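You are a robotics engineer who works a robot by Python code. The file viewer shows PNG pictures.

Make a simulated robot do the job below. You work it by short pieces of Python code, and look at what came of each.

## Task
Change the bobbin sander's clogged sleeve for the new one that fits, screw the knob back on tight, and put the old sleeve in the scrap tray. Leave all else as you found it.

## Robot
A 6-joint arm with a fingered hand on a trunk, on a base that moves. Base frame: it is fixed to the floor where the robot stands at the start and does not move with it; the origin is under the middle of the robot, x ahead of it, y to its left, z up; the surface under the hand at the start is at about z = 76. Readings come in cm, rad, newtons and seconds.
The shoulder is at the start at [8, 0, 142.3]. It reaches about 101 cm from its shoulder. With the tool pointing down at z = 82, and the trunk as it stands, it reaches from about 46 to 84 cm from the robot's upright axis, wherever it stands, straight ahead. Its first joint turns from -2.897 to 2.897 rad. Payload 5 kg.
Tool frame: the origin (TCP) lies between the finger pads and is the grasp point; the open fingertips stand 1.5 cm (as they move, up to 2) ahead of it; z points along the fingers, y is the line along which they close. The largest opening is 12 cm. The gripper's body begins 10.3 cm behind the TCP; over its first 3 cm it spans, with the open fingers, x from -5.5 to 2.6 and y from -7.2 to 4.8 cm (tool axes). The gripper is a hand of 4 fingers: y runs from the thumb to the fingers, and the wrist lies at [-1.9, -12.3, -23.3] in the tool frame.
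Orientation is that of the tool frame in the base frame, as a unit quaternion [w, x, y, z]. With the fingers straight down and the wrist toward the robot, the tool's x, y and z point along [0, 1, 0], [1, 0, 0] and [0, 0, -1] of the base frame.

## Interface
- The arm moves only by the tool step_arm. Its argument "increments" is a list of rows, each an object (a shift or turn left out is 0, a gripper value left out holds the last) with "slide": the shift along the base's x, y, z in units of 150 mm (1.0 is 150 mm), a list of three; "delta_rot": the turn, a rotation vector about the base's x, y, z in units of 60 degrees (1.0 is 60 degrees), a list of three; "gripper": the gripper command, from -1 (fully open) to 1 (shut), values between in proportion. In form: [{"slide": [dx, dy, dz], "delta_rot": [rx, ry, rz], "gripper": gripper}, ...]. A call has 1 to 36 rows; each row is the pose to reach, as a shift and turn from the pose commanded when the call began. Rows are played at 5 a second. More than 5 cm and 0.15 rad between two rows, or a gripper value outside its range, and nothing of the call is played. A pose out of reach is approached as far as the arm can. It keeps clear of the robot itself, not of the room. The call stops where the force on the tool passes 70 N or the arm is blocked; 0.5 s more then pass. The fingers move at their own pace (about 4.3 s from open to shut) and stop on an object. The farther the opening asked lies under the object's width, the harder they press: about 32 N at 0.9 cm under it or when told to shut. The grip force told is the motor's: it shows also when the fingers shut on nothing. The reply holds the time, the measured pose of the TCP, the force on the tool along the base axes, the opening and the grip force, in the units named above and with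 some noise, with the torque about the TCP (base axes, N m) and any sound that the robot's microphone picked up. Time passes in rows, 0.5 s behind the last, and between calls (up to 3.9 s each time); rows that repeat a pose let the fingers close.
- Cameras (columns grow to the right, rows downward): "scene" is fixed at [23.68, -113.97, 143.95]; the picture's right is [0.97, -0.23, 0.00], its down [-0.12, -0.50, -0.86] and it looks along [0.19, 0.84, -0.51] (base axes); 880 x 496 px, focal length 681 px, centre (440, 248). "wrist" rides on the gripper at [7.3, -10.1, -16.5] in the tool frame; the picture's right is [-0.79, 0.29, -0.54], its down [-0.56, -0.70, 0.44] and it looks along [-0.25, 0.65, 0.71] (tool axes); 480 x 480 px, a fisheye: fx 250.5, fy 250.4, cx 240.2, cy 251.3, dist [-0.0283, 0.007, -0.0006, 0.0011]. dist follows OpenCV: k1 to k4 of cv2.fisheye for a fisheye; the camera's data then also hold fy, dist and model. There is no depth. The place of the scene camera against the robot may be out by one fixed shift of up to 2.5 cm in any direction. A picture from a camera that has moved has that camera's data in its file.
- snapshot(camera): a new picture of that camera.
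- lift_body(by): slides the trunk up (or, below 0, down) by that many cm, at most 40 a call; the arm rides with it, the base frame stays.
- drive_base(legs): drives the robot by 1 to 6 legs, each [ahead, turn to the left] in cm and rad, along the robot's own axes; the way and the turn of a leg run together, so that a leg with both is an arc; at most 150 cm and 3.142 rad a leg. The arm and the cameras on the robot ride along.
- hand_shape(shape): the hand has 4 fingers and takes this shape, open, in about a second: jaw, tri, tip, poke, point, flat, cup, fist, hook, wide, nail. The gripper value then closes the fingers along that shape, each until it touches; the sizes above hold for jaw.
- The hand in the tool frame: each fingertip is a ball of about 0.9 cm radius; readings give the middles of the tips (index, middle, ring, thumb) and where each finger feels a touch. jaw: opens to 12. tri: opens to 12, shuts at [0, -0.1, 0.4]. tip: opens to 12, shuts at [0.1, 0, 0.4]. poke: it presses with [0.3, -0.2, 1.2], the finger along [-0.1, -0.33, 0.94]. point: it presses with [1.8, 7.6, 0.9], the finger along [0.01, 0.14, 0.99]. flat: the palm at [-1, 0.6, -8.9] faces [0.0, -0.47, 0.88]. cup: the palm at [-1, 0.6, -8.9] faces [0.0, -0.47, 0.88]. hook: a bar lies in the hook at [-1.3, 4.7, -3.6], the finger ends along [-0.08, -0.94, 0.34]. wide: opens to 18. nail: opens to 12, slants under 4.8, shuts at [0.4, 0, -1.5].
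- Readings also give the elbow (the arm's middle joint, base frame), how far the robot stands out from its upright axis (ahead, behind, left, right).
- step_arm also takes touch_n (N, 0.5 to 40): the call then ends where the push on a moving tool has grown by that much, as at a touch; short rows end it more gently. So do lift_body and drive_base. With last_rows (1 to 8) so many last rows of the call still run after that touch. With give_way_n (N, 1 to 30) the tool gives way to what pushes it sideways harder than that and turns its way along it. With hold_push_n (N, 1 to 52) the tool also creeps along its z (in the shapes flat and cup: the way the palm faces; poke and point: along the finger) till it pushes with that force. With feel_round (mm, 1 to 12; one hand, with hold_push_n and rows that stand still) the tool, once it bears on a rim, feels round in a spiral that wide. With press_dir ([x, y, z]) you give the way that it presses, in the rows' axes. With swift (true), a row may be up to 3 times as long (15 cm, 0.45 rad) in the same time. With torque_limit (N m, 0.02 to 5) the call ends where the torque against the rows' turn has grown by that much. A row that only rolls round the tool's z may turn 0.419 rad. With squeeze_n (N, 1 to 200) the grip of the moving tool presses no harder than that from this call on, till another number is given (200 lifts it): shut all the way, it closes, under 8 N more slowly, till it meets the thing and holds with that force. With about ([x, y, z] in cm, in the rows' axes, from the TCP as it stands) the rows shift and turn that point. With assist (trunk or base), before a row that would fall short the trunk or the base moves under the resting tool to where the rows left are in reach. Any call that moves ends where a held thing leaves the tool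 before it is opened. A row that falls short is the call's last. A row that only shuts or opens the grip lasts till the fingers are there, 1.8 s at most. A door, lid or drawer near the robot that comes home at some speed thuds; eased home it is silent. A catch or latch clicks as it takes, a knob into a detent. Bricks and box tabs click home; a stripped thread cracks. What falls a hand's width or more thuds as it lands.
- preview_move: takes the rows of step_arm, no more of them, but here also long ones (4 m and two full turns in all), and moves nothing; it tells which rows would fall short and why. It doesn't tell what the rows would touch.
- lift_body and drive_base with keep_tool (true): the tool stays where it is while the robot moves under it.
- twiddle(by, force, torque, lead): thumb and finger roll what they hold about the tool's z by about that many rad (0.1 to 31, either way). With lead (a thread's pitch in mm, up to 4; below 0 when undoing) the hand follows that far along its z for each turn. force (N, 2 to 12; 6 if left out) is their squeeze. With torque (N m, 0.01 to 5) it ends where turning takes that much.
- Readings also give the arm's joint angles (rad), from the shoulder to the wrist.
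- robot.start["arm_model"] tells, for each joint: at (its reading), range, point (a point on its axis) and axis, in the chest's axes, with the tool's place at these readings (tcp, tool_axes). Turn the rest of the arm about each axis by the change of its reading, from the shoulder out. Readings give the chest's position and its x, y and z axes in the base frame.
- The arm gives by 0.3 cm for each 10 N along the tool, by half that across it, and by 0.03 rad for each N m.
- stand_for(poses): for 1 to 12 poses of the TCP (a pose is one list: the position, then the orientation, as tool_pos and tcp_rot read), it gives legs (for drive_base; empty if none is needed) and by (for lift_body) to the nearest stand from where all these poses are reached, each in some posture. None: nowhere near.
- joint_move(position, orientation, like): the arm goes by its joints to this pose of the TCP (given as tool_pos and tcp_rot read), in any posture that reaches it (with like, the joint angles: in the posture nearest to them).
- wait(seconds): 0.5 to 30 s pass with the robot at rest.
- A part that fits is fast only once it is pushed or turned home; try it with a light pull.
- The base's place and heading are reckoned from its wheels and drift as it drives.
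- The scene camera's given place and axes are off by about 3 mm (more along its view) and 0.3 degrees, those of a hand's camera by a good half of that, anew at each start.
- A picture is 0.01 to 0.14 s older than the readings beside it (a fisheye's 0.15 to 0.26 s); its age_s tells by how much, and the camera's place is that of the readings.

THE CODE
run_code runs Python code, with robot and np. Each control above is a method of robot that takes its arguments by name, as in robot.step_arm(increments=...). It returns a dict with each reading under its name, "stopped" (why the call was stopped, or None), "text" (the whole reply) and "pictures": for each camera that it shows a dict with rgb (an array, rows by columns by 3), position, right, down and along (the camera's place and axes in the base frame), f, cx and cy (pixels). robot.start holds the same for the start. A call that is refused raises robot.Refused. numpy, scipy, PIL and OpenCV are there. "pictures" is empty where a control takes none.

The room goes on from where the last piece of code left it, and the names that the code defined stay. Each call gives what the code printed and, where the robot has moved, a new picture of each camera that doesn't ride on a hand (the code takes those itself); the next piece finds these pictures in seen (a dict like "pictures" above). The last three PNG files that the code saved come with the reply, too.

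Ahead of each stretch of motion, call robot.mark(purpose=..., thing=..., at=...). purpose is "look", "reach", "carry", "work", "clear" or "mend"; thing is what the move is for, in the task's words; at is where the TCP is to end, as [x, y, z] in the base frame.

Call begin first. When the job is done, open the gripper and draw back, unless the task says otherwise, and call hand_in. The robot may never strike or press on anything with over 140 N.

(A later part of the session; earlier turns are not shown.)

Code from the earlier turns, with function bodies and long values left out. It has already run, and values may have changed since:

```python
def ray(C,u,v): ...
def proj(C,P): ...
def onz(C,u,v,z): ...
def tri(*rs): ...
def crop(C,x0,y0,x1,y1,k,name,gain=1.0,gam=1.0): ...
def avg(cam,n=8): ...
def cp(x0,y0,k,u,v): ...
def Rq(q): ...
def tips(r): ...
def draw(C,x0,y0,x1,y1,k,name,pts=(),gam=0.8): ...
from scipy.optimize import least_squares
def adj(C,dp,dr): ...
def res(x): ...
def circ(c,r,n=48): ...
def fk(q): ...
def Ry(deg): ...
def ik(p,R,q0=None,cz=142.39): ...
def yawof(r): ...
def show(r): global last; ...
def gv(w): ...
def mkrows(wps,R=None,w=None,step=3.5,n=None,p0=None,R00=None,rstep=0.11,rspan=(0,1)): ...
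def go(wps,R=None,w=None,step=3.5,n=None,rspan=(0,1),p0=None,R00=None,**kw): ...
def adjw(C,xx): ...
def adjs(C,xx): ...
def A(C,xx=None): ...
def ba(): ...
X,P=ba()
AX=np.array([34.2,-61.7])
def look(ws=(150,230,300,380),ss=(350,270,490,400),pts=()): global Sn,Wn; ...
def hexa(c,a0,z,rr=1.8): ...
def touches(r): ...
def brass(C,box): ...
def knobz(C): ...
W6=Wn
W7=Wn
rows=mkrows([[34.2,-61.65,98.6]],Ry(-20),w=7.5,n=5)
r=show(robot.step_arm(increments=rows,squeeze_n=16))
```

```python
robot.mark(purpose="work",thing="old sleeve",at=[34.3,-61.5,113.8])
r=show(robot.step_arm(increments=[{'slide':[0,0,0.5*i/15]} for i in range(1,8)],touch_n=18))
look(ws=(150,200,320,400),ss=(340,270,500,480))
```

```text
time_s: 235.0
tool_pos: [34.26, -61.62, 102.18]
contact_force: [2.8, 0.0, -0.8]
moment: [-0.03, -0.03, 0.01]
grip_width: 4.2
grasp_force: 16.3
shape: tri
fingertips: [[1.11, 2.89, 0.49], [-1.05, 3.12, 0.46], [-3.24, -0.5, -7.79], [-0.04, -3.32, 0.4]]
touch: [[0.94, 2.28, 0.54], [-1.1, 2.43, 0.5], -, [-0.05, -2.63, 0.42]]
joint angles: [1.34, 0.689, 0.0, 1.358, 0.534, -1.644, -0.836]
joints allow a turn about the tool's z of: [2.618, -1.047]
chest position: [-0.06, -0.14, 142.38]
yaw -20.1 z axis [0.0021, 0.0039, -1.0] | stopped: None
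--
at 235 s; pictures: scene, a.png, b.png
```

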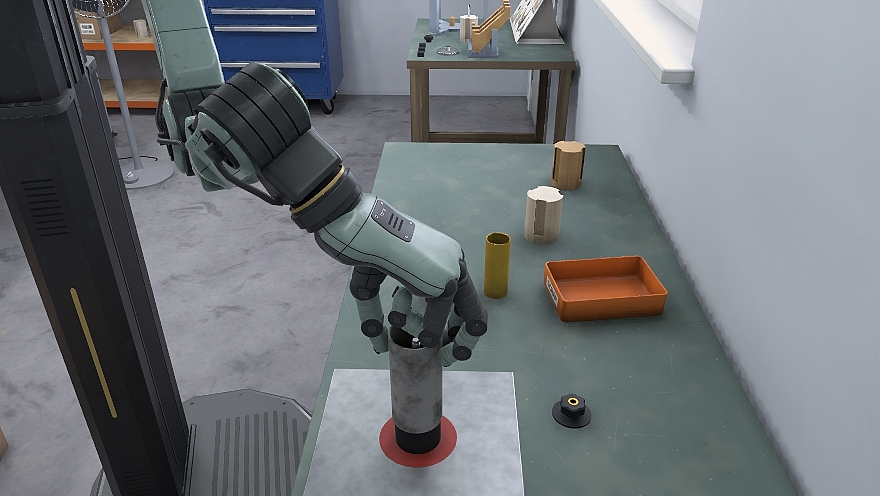

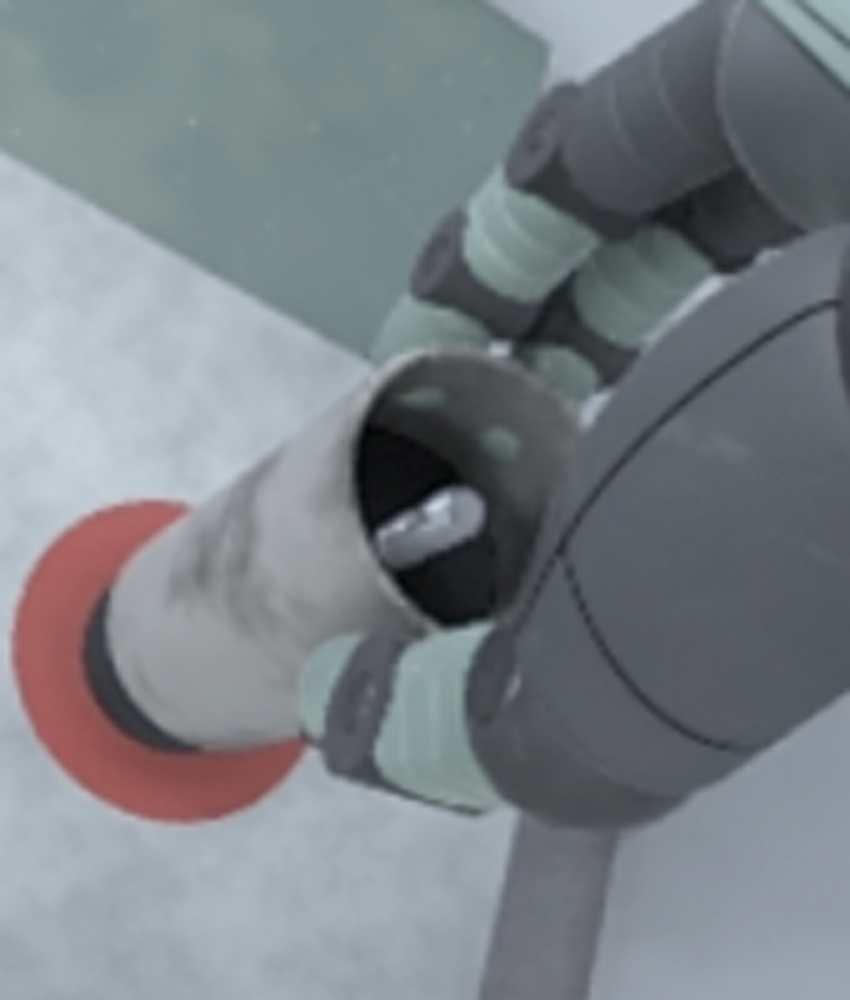

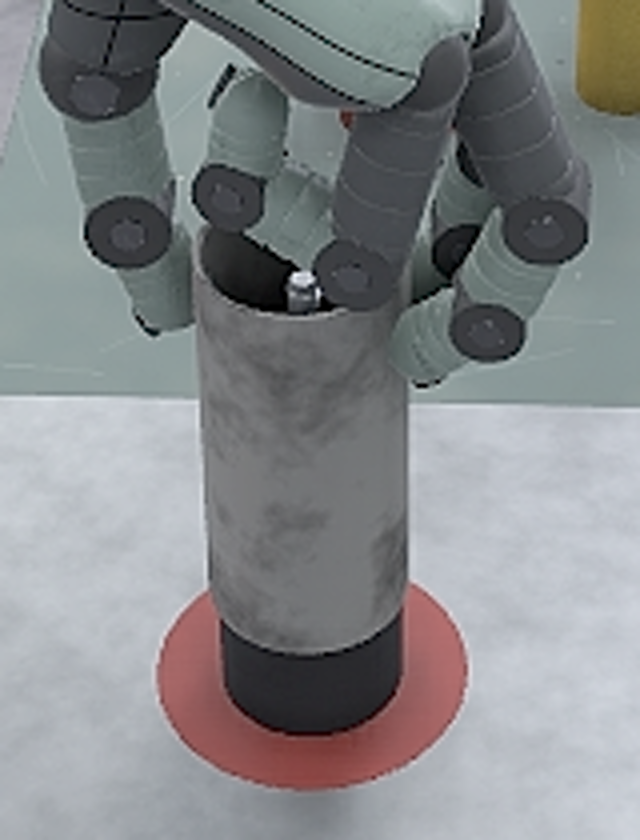

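```python
r=show(robot.step_arm(increments=[{'slide':[0.04/15,0,z/15]} for z in (1.2,2.8,4.5,6.2,7.9,9.8,11.8)]))
S9=avg("scene",4);W9=avg("wrist",4);r9=r
TR=np.array([74,-24.9])
robot.mark(purpose="carry",thing="old sleeve",at=[*TR,85.8])
if not r['stopped']:
    r=go([[42,-55,114.2],[62,-36,107],[72.8,-26,97],[*TR,87.5]],Ry(-20),step=3.6)
look(ws=(100,150,340,420),ss=(480,170,700,340))
draw(A(S9),350,200,480,400,5,"c.png",[circ([*AX,104.6],2.69)])
```

```text
time_s: 236.8
tool_pos: [34.13, -61.58, 114.06]
contact_force: [-0.2, -0.1, 0.3]
moment: [-0.01, -0.02, -0.02]
grip_width: 4.13
grasp_force: 15.5
shape: tri
fingertips: [[1.11, 2.89, 0.49], [-1.13, 3.07, 0.54], [-3.24, -0.5, -7.79], [-0.04, -3.32, 0.4]]
touch: [[0.93, 2.27, 0.48], [-1.04, 2.47, 0.54], -, [-0.17, -2.63, 0.37]]
joint angles: [1.34, 0.833, 0.0, 1.461, 0.555, -1.857, -0.707]
joints allow a turn about the tool's z of: [1.92, -0.524]
chest position: [-0.12, -0.14, 142.38]
yaw -20.1 z axis [0.001, 0.0056, -1.0] | stopped: None
--
time_s: 241.8
tool_pos: [74.09, -24.64, 87.65]
contact_force: [-0.3, -0.4, 0.2]
moment: [0.01, -0.02, 0.01]
grip_width: 4.13
grasp_force: 15.7
shape: tri
fingertips: [[1.11, 2.89, 0.49], [-1.13, 3.07, 0.54], [-3.24, -0.5, -7.79], [-0.04, -3.32, 0.4]]
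touch: [[0.93, 2.28, 0.44], [-0.98, 2.39, 0.56], -, [-0.05, -2.61, 0.37]]
joint angles: [0.396, 0.538, 0.0, 1.19, 0.04, -1.086, -0.059]
joints allow a turn about the tool's z of: [1.396, -1.047]
chest position: [-0.08, -0.12, 142.38]
yaw -19.8 z axis [0.0005, 0.0028, -1.0] | stopped: None
--
at 242 s; pictures: scene, a.png, b.png, c.png
```

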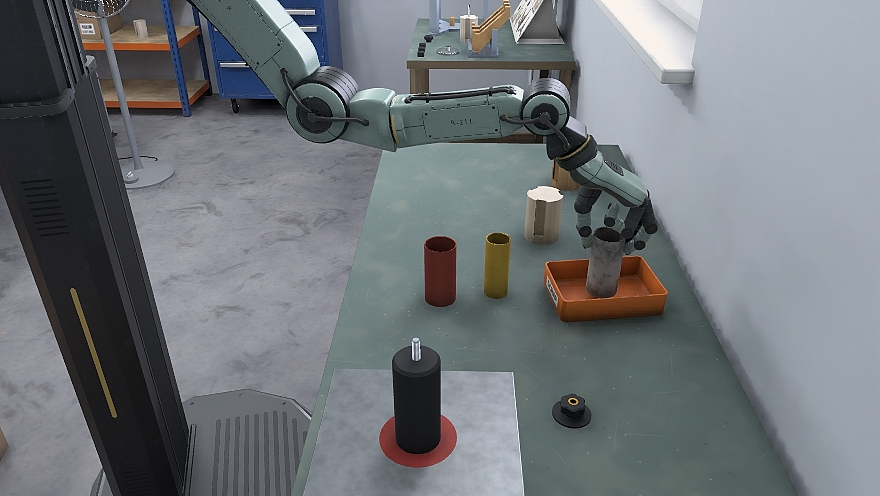

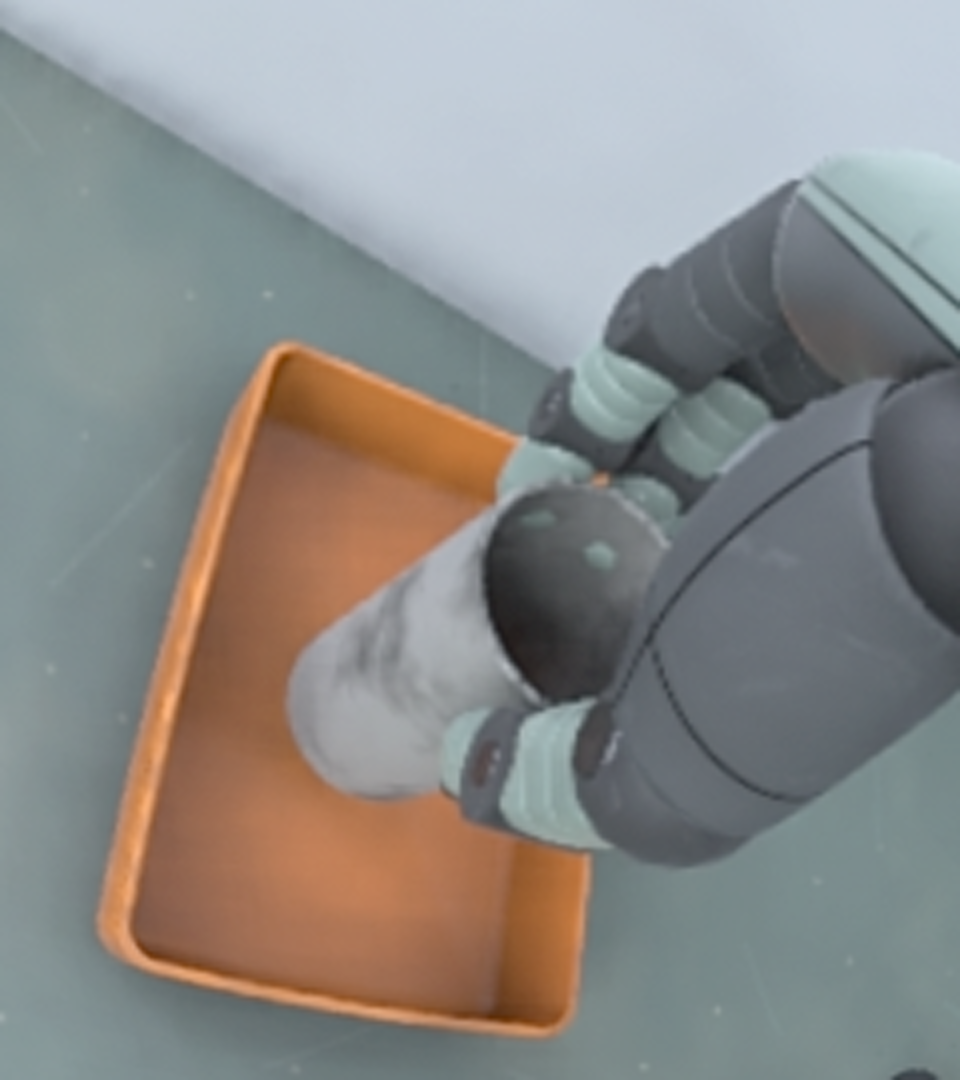

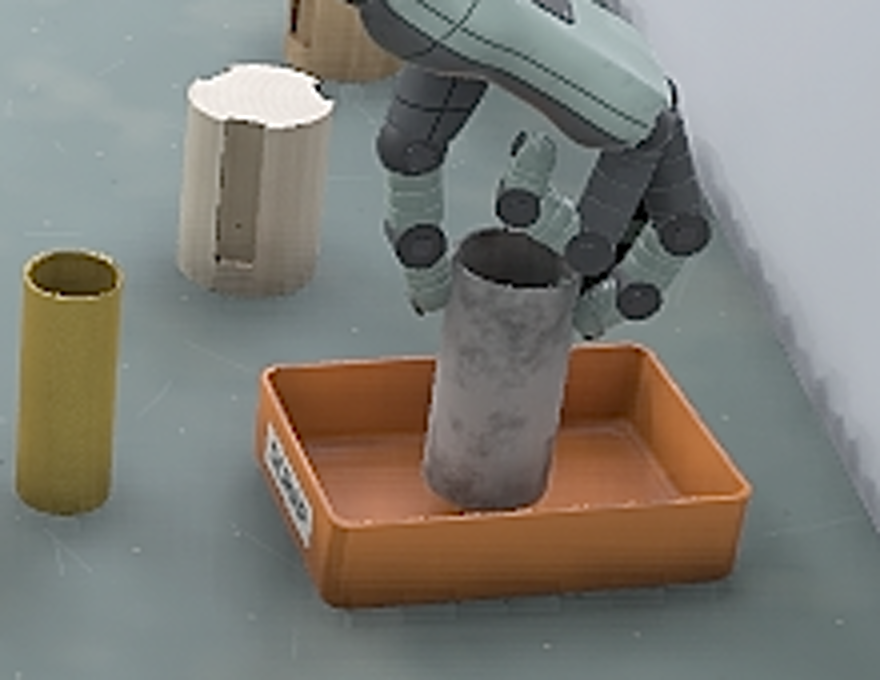

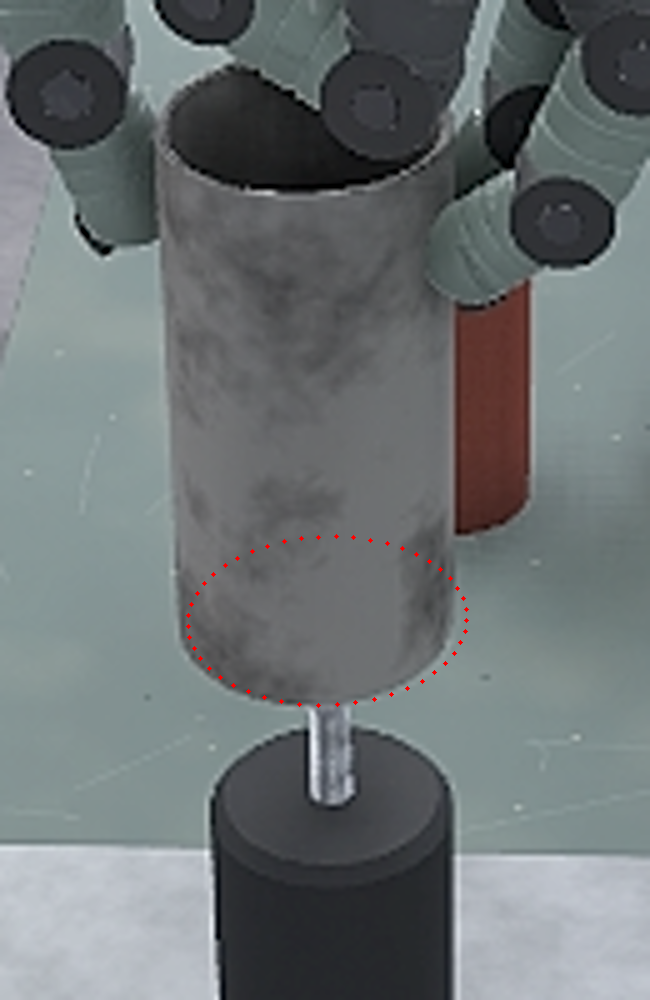

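```python
Sdrum=Sn;W10=Wn
r=show(robot.step_arm(increments=[{'slide':[0,0,-0.3*i/15]} for i in range(1,11)],touch_n=2.5))
if r['stopped']:
    robot.mark(purpose="clear",thing="old sleeve",at=[74,-24.8,93])
    r=show(robot.step_arm(increments=[{'gripper':gv(8)}]))
look(ws=(100,150,340,420),ss=(480,170,700,340))
```

```text
time_s: 243.7
tool_pos: [74.08, -24.82, 85.94]
contact_force: [-1.0, 0.3, 1.7]
moment: [-0.02, 0.01, -0.05]
grip_width: 4.15
grasp_force: 15.9
shape: tri
fingertips: [[1.11, 2.89, 0.49], [-1.13, 3.07, 0.54], [-3.24, -0.5, -7.79], [0.12, -3.42, 0.44]]
touch: [[0.81, 2.32, 0.47], [-1.02, 2.43, 0.51], -, [0.01, -2.73, 0.36]]
joint angles: [0.394, 0.536, 0.0, 1.148, 0.031, -1.038, -0.059]
joints allow a turn about the tool's z of: [1.396, -1.047]
chest position: [-0.1, -0.12, 142.38]
stopped in row 7: the force on the tool changed by as much as was asked; the commanded pose now lies on the row's line, as far along as the tool got
yaw -19.7 z axis [-0.0016, -0.0012, -1.0] | stopped: stopped in row 7: the force on the tool changed by as much as was asked; the commanded pose now lies on the row's line, as far along as the tool got
--
time_s: 245.4
tool_pos: [74.07, -24.82, 85.92]
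contact_force: [-0.3, 0.3, 1.0]
mean force: [0.06, 0.03, 0.44]
moment: [-0.01, -0.01, -0.01]
grip_width: 7.95
grasp_force: 0.0
shape: tri
fingertips: [[1.2, 4.89, 0.54], [-1.15, 4.95, 0.48], [-3.3, -0.74, -6.66], [-0.02, -5.04, 0.44]]
joint angles: [0.394, 0.536, 0.0, 1.148, 0.031, -1.038, -0.058]
joints allow a turn about the tool's z of: [1.396, -1.047]
chest position: [-0.1, -0.11, 142.38]
yaw -19.7 z axis [-0.0016, -0.0012, -1.0] | stopped: None
--
at 245 s; pictures: scene, a.png, b.png
```

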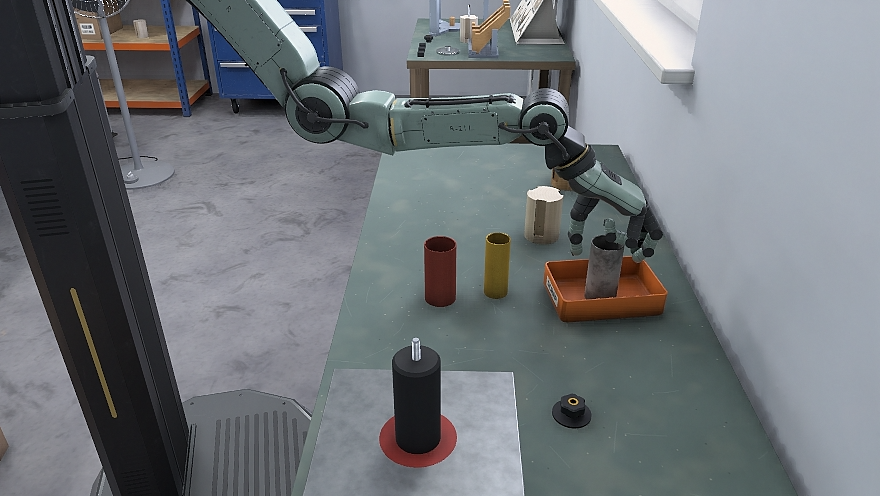

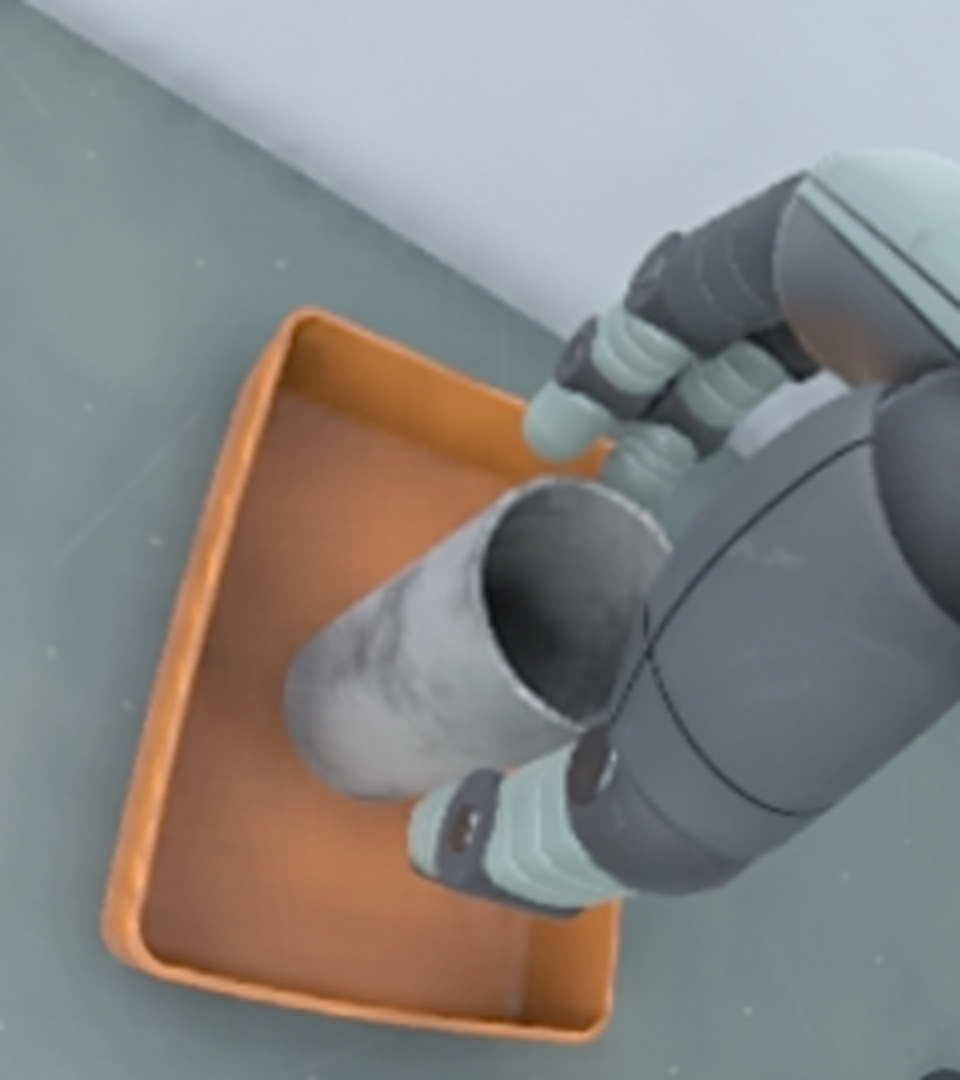

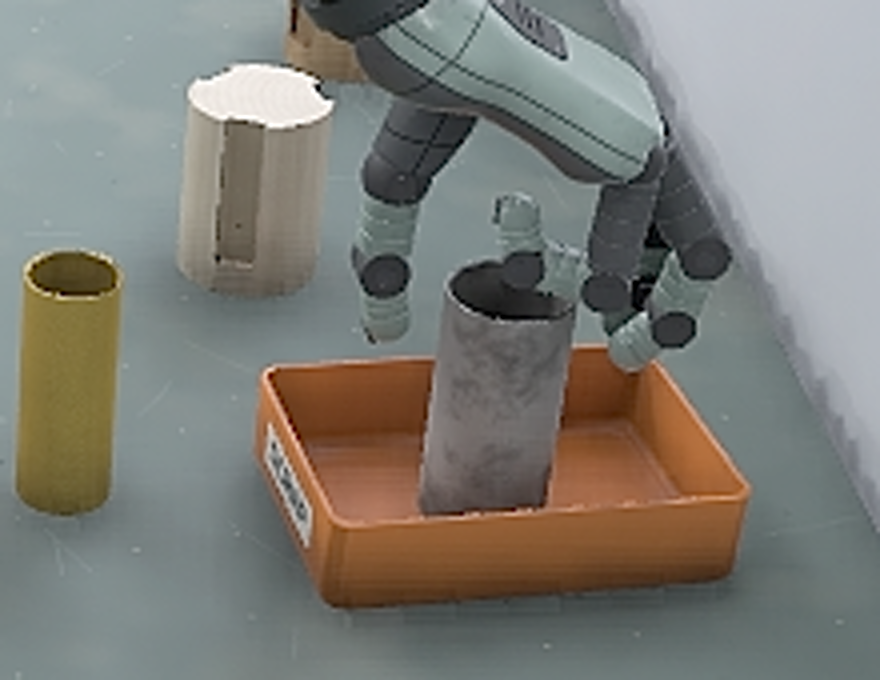

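```python
robot.mark(purpose="reach",thing="new sleeve",at=[46.8,-18.4,85.5])
r=go([[74,-24.8,90.5],[70,-23.8,94],[52,-19.6,94],[46.8,-18.4,91]],Ry(-42),step=3.4,rspan=(0.25,1))
look(ws=(130,200,320,400),ss=(380,170,540,320),pts=[circ(P['red'],2.69),circ(P['red']-[0,0,11],2.69)])
W11=Wn;S11=Sn
```

```text
time_s: 248.5
tool_pos: [46.81, -18.37, 90.96]
contact_force: [-0.5, -0.4, -0.1]
moment: [0.0, 0.02, 0.0]
grip_width: 7.96
grasp_force: 0.1
shape: tri
fingertips: [[1.2, 4.89, 0.54], [-1.15, 4.95, 0.48], [-3.28, -0.89, -6.48], [-0.02, -5.04, 0.44]]
joint angles: [0.391, -0.12, 0.0, 2.19, -0.206, -1.452, 0.305]
joints allow a turn about the tool's z of: [1.047, -1.745]
chest position: [-0.12, -0.09, 142.38]
yaw -42.1 z axis [0.0018, 0.0008, -1.0] | stopped: None
--
at 248 s; pictures: scene, a.png, b.png
```

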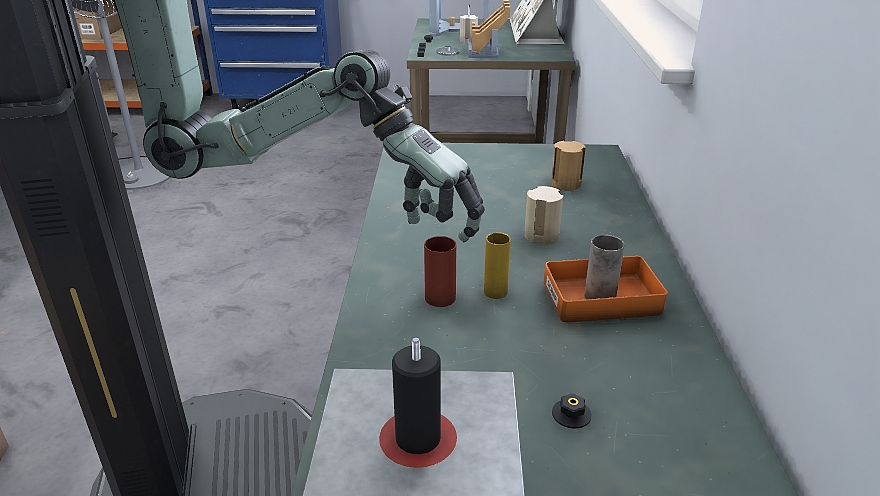

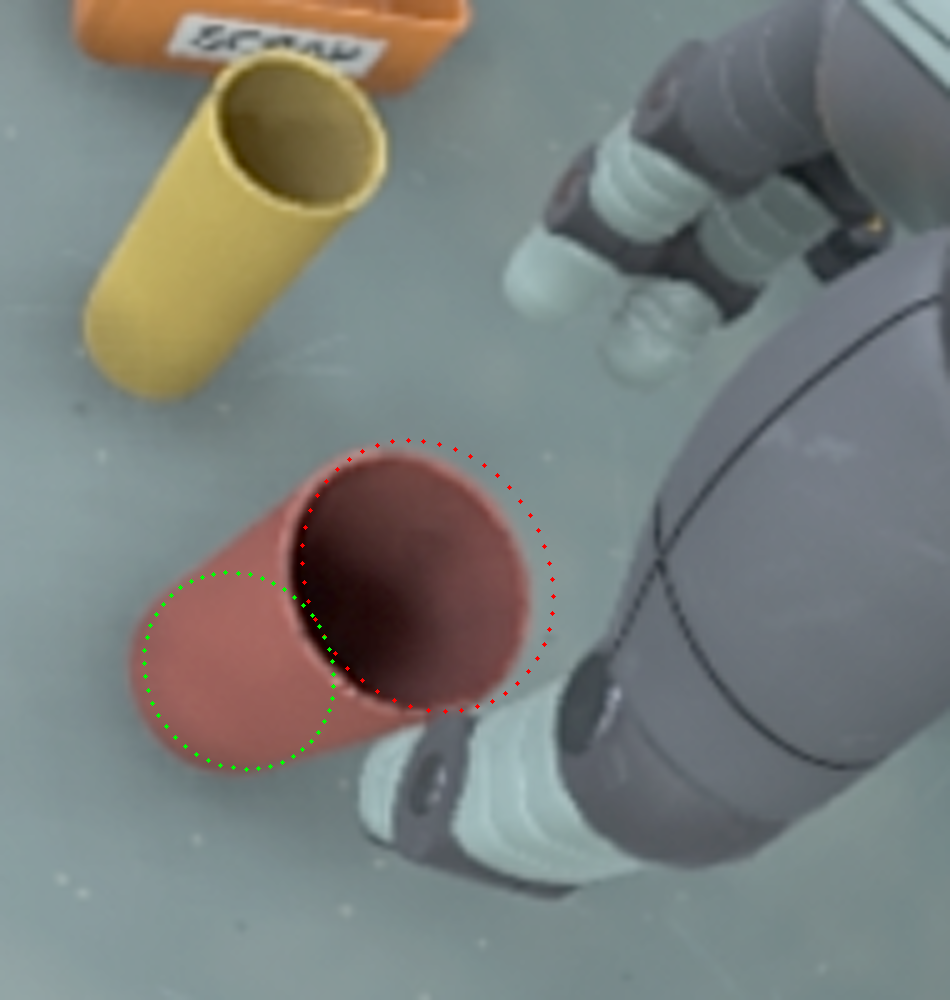

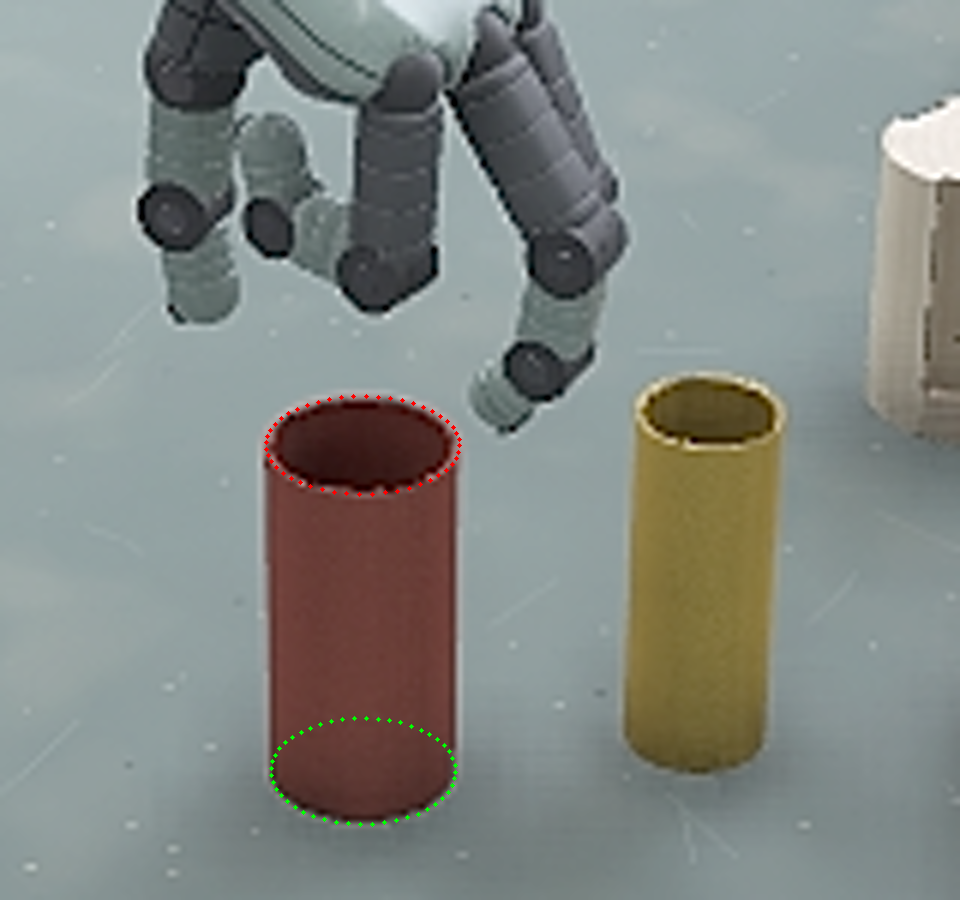

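```python
def fitc(C,uvs,z,rad=None):
    pts=np.array([onz(A(C),*uv,z)[:2] for uv in uvs])
    f=least_squares(lambda c: np.linalg.norm(pts-c[:2],axis=1)-(c[2] if rad is None else rad),[*pts.mean(0),2.6]);return f.x
uv=[cp(130,200,5,*u) for u in [(287,555),(390,448),(533,600),(430,712),(340,682),(492,497),(315,482),(505,682)]]
cr=fitc(W11,uv,87.05);print(cr)
tgt=cr[:2]+Ry(-42).apply([0.05,0.1,0])[:2]
print(tgt)
rows=mkrows([[*tgt,85.4]],Ry(-42),w=7.2,n=5)
rows.append({**rows[-1],'gripper':1.0});rows.append(dict(rows[-1]))
r=show(robot.step_arm(increments=rows,squeeze_n=16))
look(ws=(150,200,320,400),ss=(380,170,540,320))
```

```text
[ 46.77 -18.04   2.62]
[ 46.88 -18.07]
time_s: 251.9
tool_pos: [46.92, -18.11, 85.57]
contact_force: [-1.0, 0.2, 0.3]
mean force: [-0.14, -0.14, 0.28]
moment: [-0.03, 0.02, 0.0]
grip_width: 4.05
grasp_force: 16.3
shape: tri
fingertips: [[1.1, 2.72, 0.5], [-1.29, 2.98, 0.55], [-3.32, -0.78, -7.38], [-0.05, -3.38, 0.4]]
touch: [[0.82, 2.2, 0.49], [-1.13, 2.27, 0.53], -, [-0.15, -2.69, 0.42]]
joint angles: [0.377, -0.162, 0.0, 2.061, -0.222, -1.29, 0.354]
joints allow a turn about the tool's z of: [1.222, -1.92]
chest position: [-0.11, -0.11, 142.38]
yaw -42.1 z axis [0.0018, 0.0008, -1.0] | stopped: None
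--
at 252 s; pictures: scene, a.png, b.png
```

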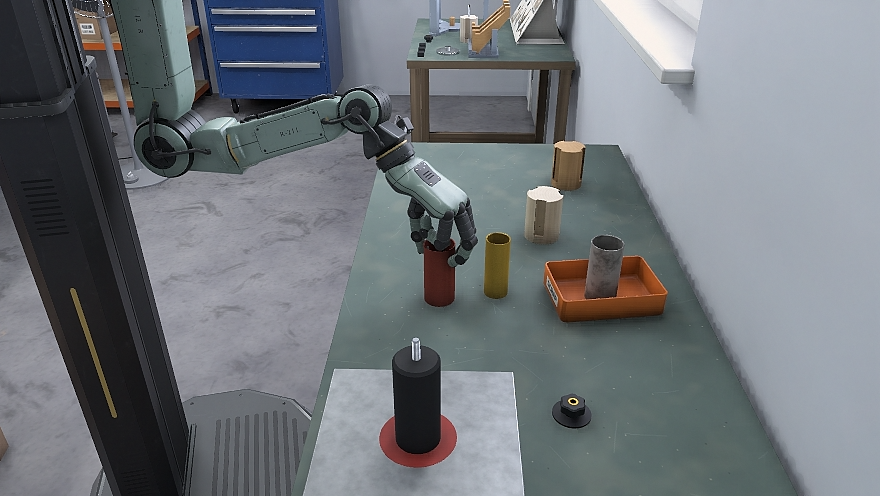

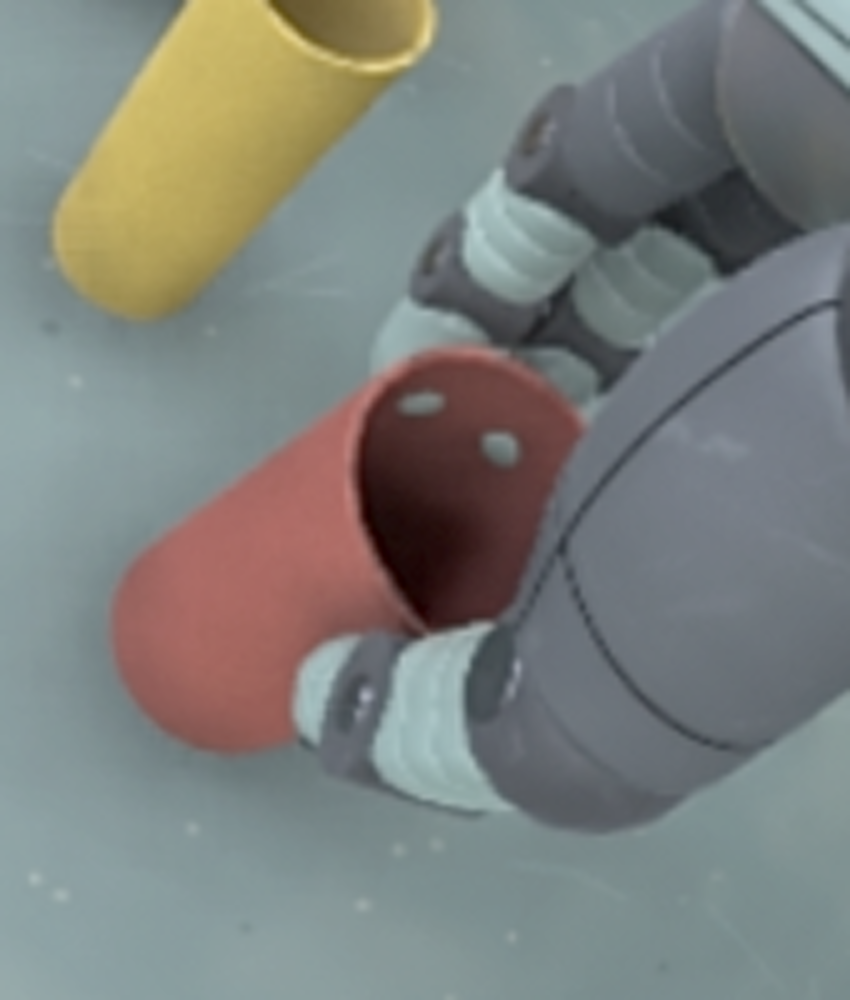

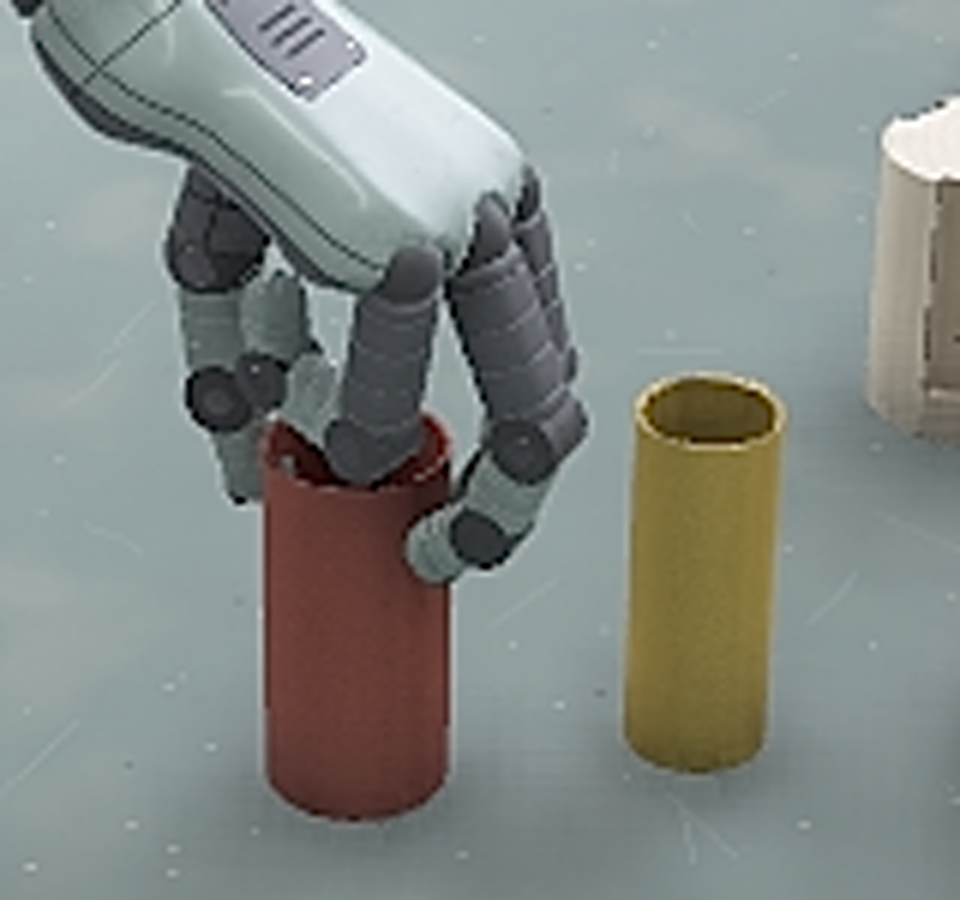

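```python
robot.mark(purpose="carry",thing="new sleeve",at=[34.33,-61.55,98.7])
r=go([[46.7,-18.8,92],[44,-28,105],[38,-49,113.6],[34.35,-61.55,113.2]],Ry(-20),step=3.5,rspan=(0.2,1))
look(ws=(130,220,300,400),ss=(350,210,480,400),pts=[circ([*AX,103.75],2.69),circ([*AX,114.75],2.69),circ([*AX,89.28],4.18)])
W12=Wn;S12=Sn;r12=r
```

```text
time_s: 257.0
tool_pos: [34.35, -61.49, 113.13]
contact_force: [-0.3, -0.6, 0.0]
moment: [0.0, 0.03, 0.01]
grip_width: 4.2
grasp_force: 16.1
shape: tri
fingertips: [[1.1, 2.72, 0.5], [-1.29, 2.98, 0.55], [-3.28, -0.51, -7.78], [-0.05, -3.38, 0.4]]
touch: [[0.92, 2.22, 0.44], [-1.06, 2.31, 0.46], -, [-0.13, -2.69, 0.41]]
joint angles: [1.337, 0.815, 0.0, 1.463, 0.546, -1.834, -0.721]
joints allow a turn about the tool's z of: [1.92, -0.698]
chest position: [-0.11, -0.09, 142.38]
yaw -20.1 z axis [0.0002, -0.0072, -1.0] | stopped: None
--
at 257 s; pictures: scene, a.png, b.png
```

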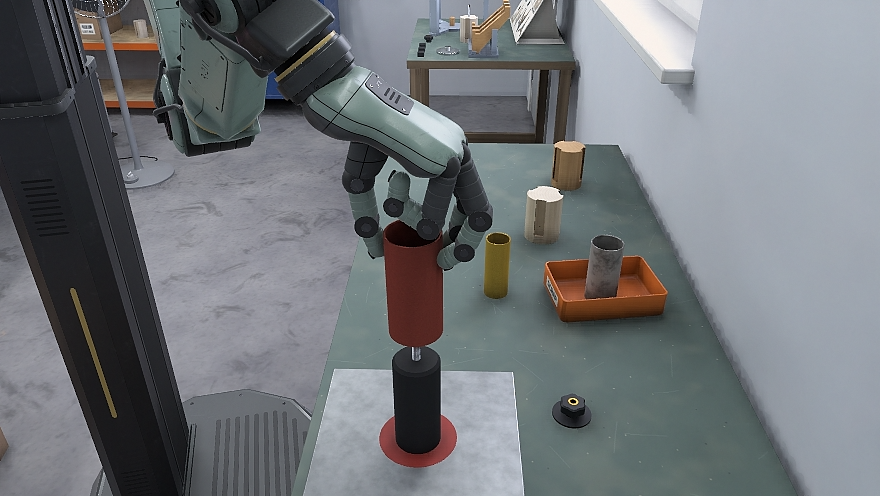

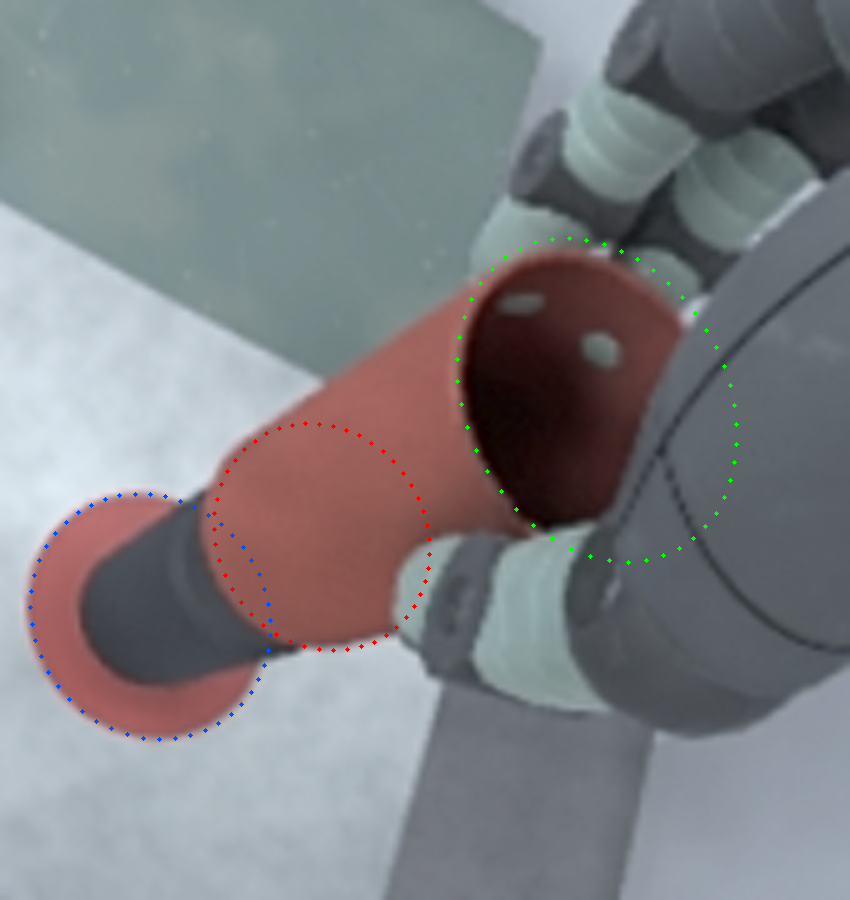

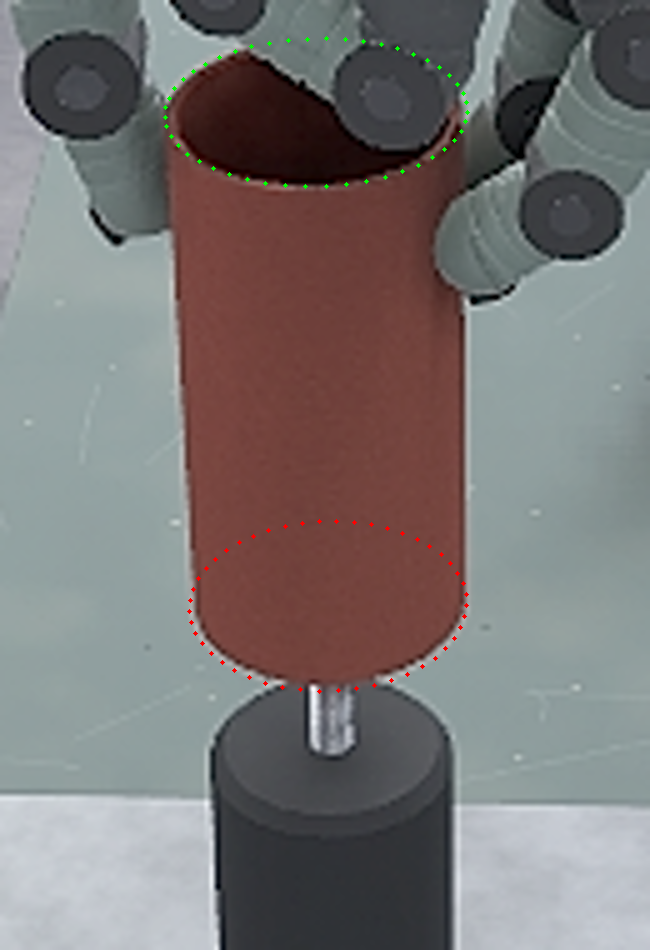

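```python
zs=np.arange(0.5,15.1,0.5)
rows=[{'slide':[-0.03/15,-0.13/15,-z/15]} for z in zs]
r=show(robot.step_arm(increments=rows,touch_n=6))
look(ws=(130,220,300,400),ss=(350,270,490,480))
```

```text
time_s: 263.8
tool_pos: [34.49, -61.63, 98.65]
contact_force: [0.2, 0.8, 0.8]
moment: [-0.04, 0.01, -0.02]
grip_width: 4.26
grasp_force: 15.7
shape: tri
fingertips: [[1.2, 2.83, 0.35], [-1.1, 2.95, 0.46], [-3.28, -0.51, -7.78], [-0.01, -3.42, 0.29]]
touch: [[0.84, 2.14, 0.56], [-1.01, 2.35, 0.53], -, [0.06, -2.7, 0.25]]
joint angles: [1.335, 0.654, 0.0, 1.312, 0.524, -1.566, -0.88]
joints allow a turn about the tool's z of: [2.793, -0.873]
chest position: [0.02, 0.02, 142.31]
stopped in row 30: the force on the tool changed by as much as was asked; the commanded pose now lies on the row's line, as far along as the tool got
yaw -20.2 z axis [-0.001, -0.0056, -1.0] | stopped: stopped in row 30: the force on the tool changed by as much as was asked; the commanded pose now lies on the row's line, as far along as the tool got
--
at 264 s; pictures: scene, a.png, b.png
```

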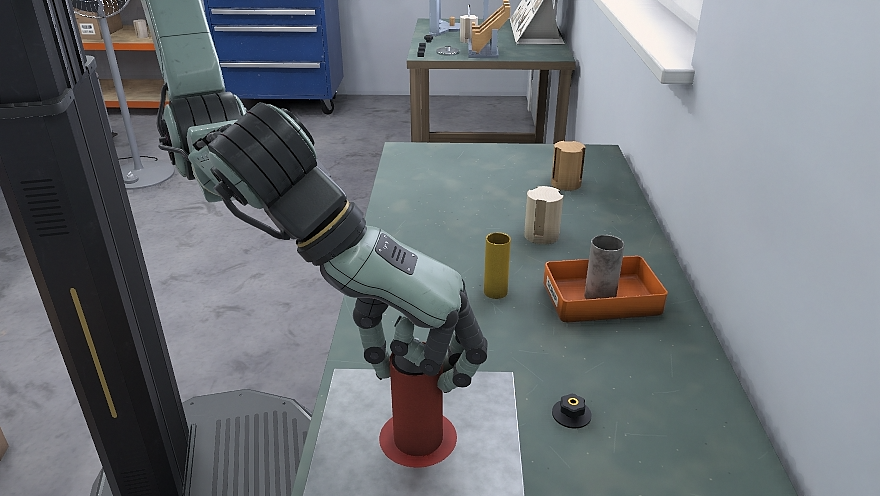

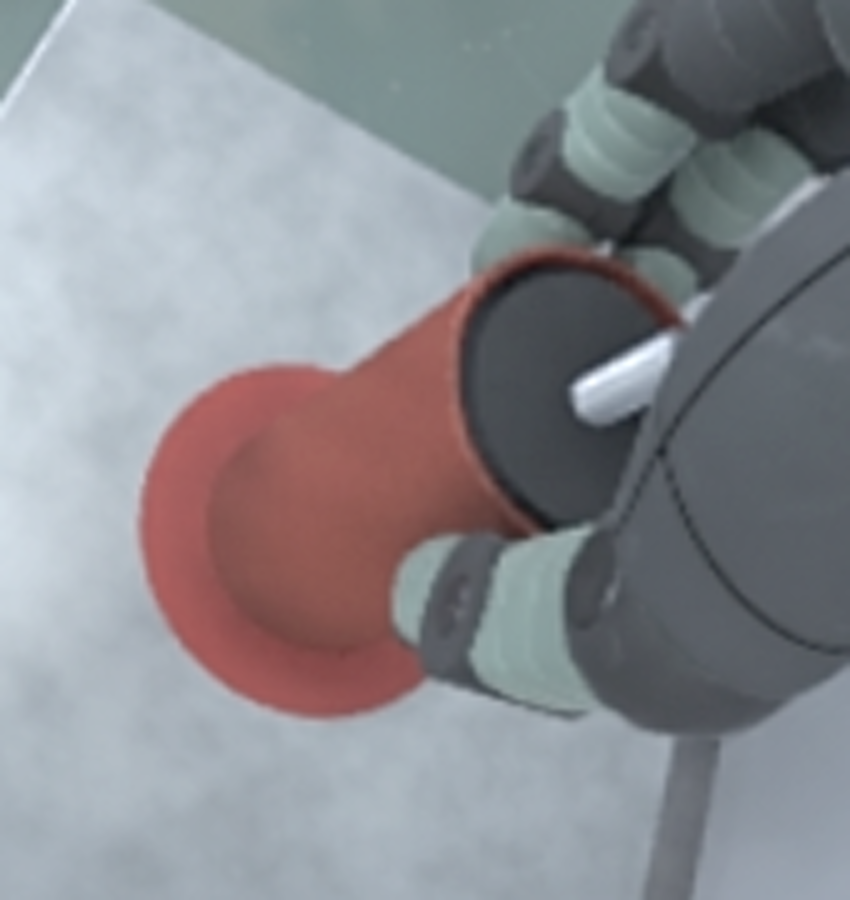

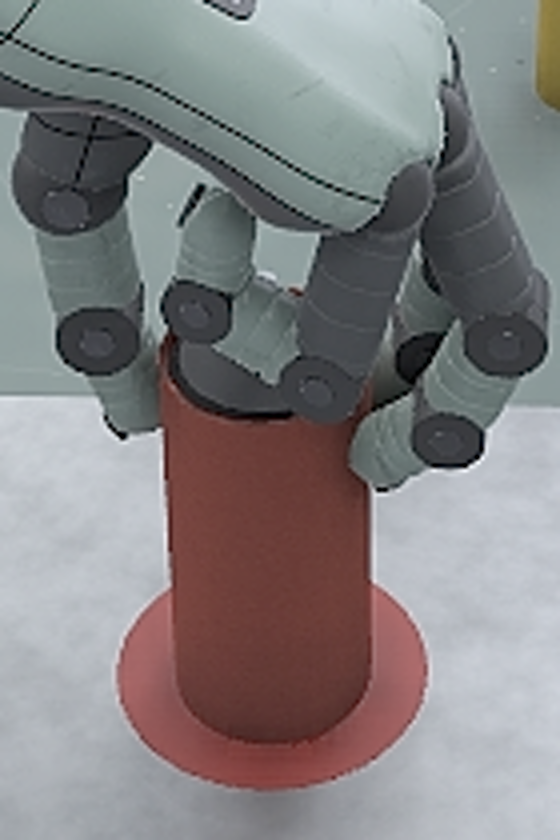

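```python
kp=onz(A(W6),*cp(150,230,6,514,437),78.55);print(kp)
robot.mark(purpose="clear",thing="new sleeve",at=[34.4,-61.6,105.5])
r=show(robot.step_arm(increments=[{'gripper':gv(8)}]+[{'slide':[0,0,z/15]} for z in (1.5,4,6.8)]))
robot.mark(purpose="reach",thing="knob",at=[58.2,-50,78.3])
r=go([[42,-58.5,106.3],[53,-53,101],[57.8,-50.3,90],[58.2,-50.0,82.5]],Ry(-42),step=3.7,rspan=(0,0.7))
r=show(robot.hand_shape(shape="tip"))
look(ws=(150,230,300,380),ss=(360,300,640,480))
print(onz(A(Wn),*brass(Wn,(190,280,250,340)),78.55))
```

```text
[ 58.27 -49.94  78.55]
time_s: 266.3
tool_pos: [34.31, -61.71, 105.74]
contact_force: [0.6, -0.5, 0.1]
moment: [0.01, 0.02, 0.02]
grip_width: 7.85
grasp_force: 0.1
shape: tri
fingertips: [[1.21, 4.92, 0.51], [-1.11, 4.92, 0.52], [-3.31, -0.85, -6.7], [-0.02, -5.0, 0.37]]
joint angles: [1.339, 0.723, 0.0, 1.405, 0.531, -1.705, -0.801]
joints allow a turn about the tool's z of: [2.269, -1.047]
chest position: [-0.08, 0.06, 142.39]
yaw -20.2 z axis [-0.0015, -0.0084, -1.0] | stopped: None
--
time_s: 269.7
tool_pos: [58.22, -49.9, 82.17]
contact_force: [-0.5, 0.1, 0.7]
moment: [-0.03, -0.01, -0.02]
grip_width: 7.85
grasp_force: 0.0
shape: tri
fingertips: [[1.21, 4.92, 0.51], [-1.11, 4.92, 0.52], [-3.31, -0.85, -6.7], [-0.02, -5.0, 0.37]]
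joint angles: [0.829, 0.562, 0.0, 0.995, 0.08, -0.922, -0.126]
joints allow a turn about the tool's z of: [1.222, -0.698]
chest position: [-0.08, 0.06, 142.39]
yaw -41.7 z axis [-0.0014, 0.0081, -1.0] | stopped: None
--
time_s: 270.6
tool_pos: [58.2, -49.88, 82.16]
contact_force: [-0.3, 0.4, -0.4]
moment: [-0.03, -0.03, 0.04]
grip_width: 11.15
grasp_force: 0.1
shape: tip
fingertips: [[-0.02, 6.32, 0.47], [-1.19, -0.4, -5.45], [-3.31, -0.85, -6.7], [-0.01, -7.0, 0.14]]
joint angles: [0.829, 0.56, 0.0, 0.997, 0.08, -0.922, -0.126]
chest position: [-0.07, 0.07, 142.39]
yaw -41.8 z axis [-0.0006, 0.0063, -1.0] | stopped: None
--
[ 58.27 -49.75  78.55]
at 274 s; pictures: scene, a.png, b.png
```

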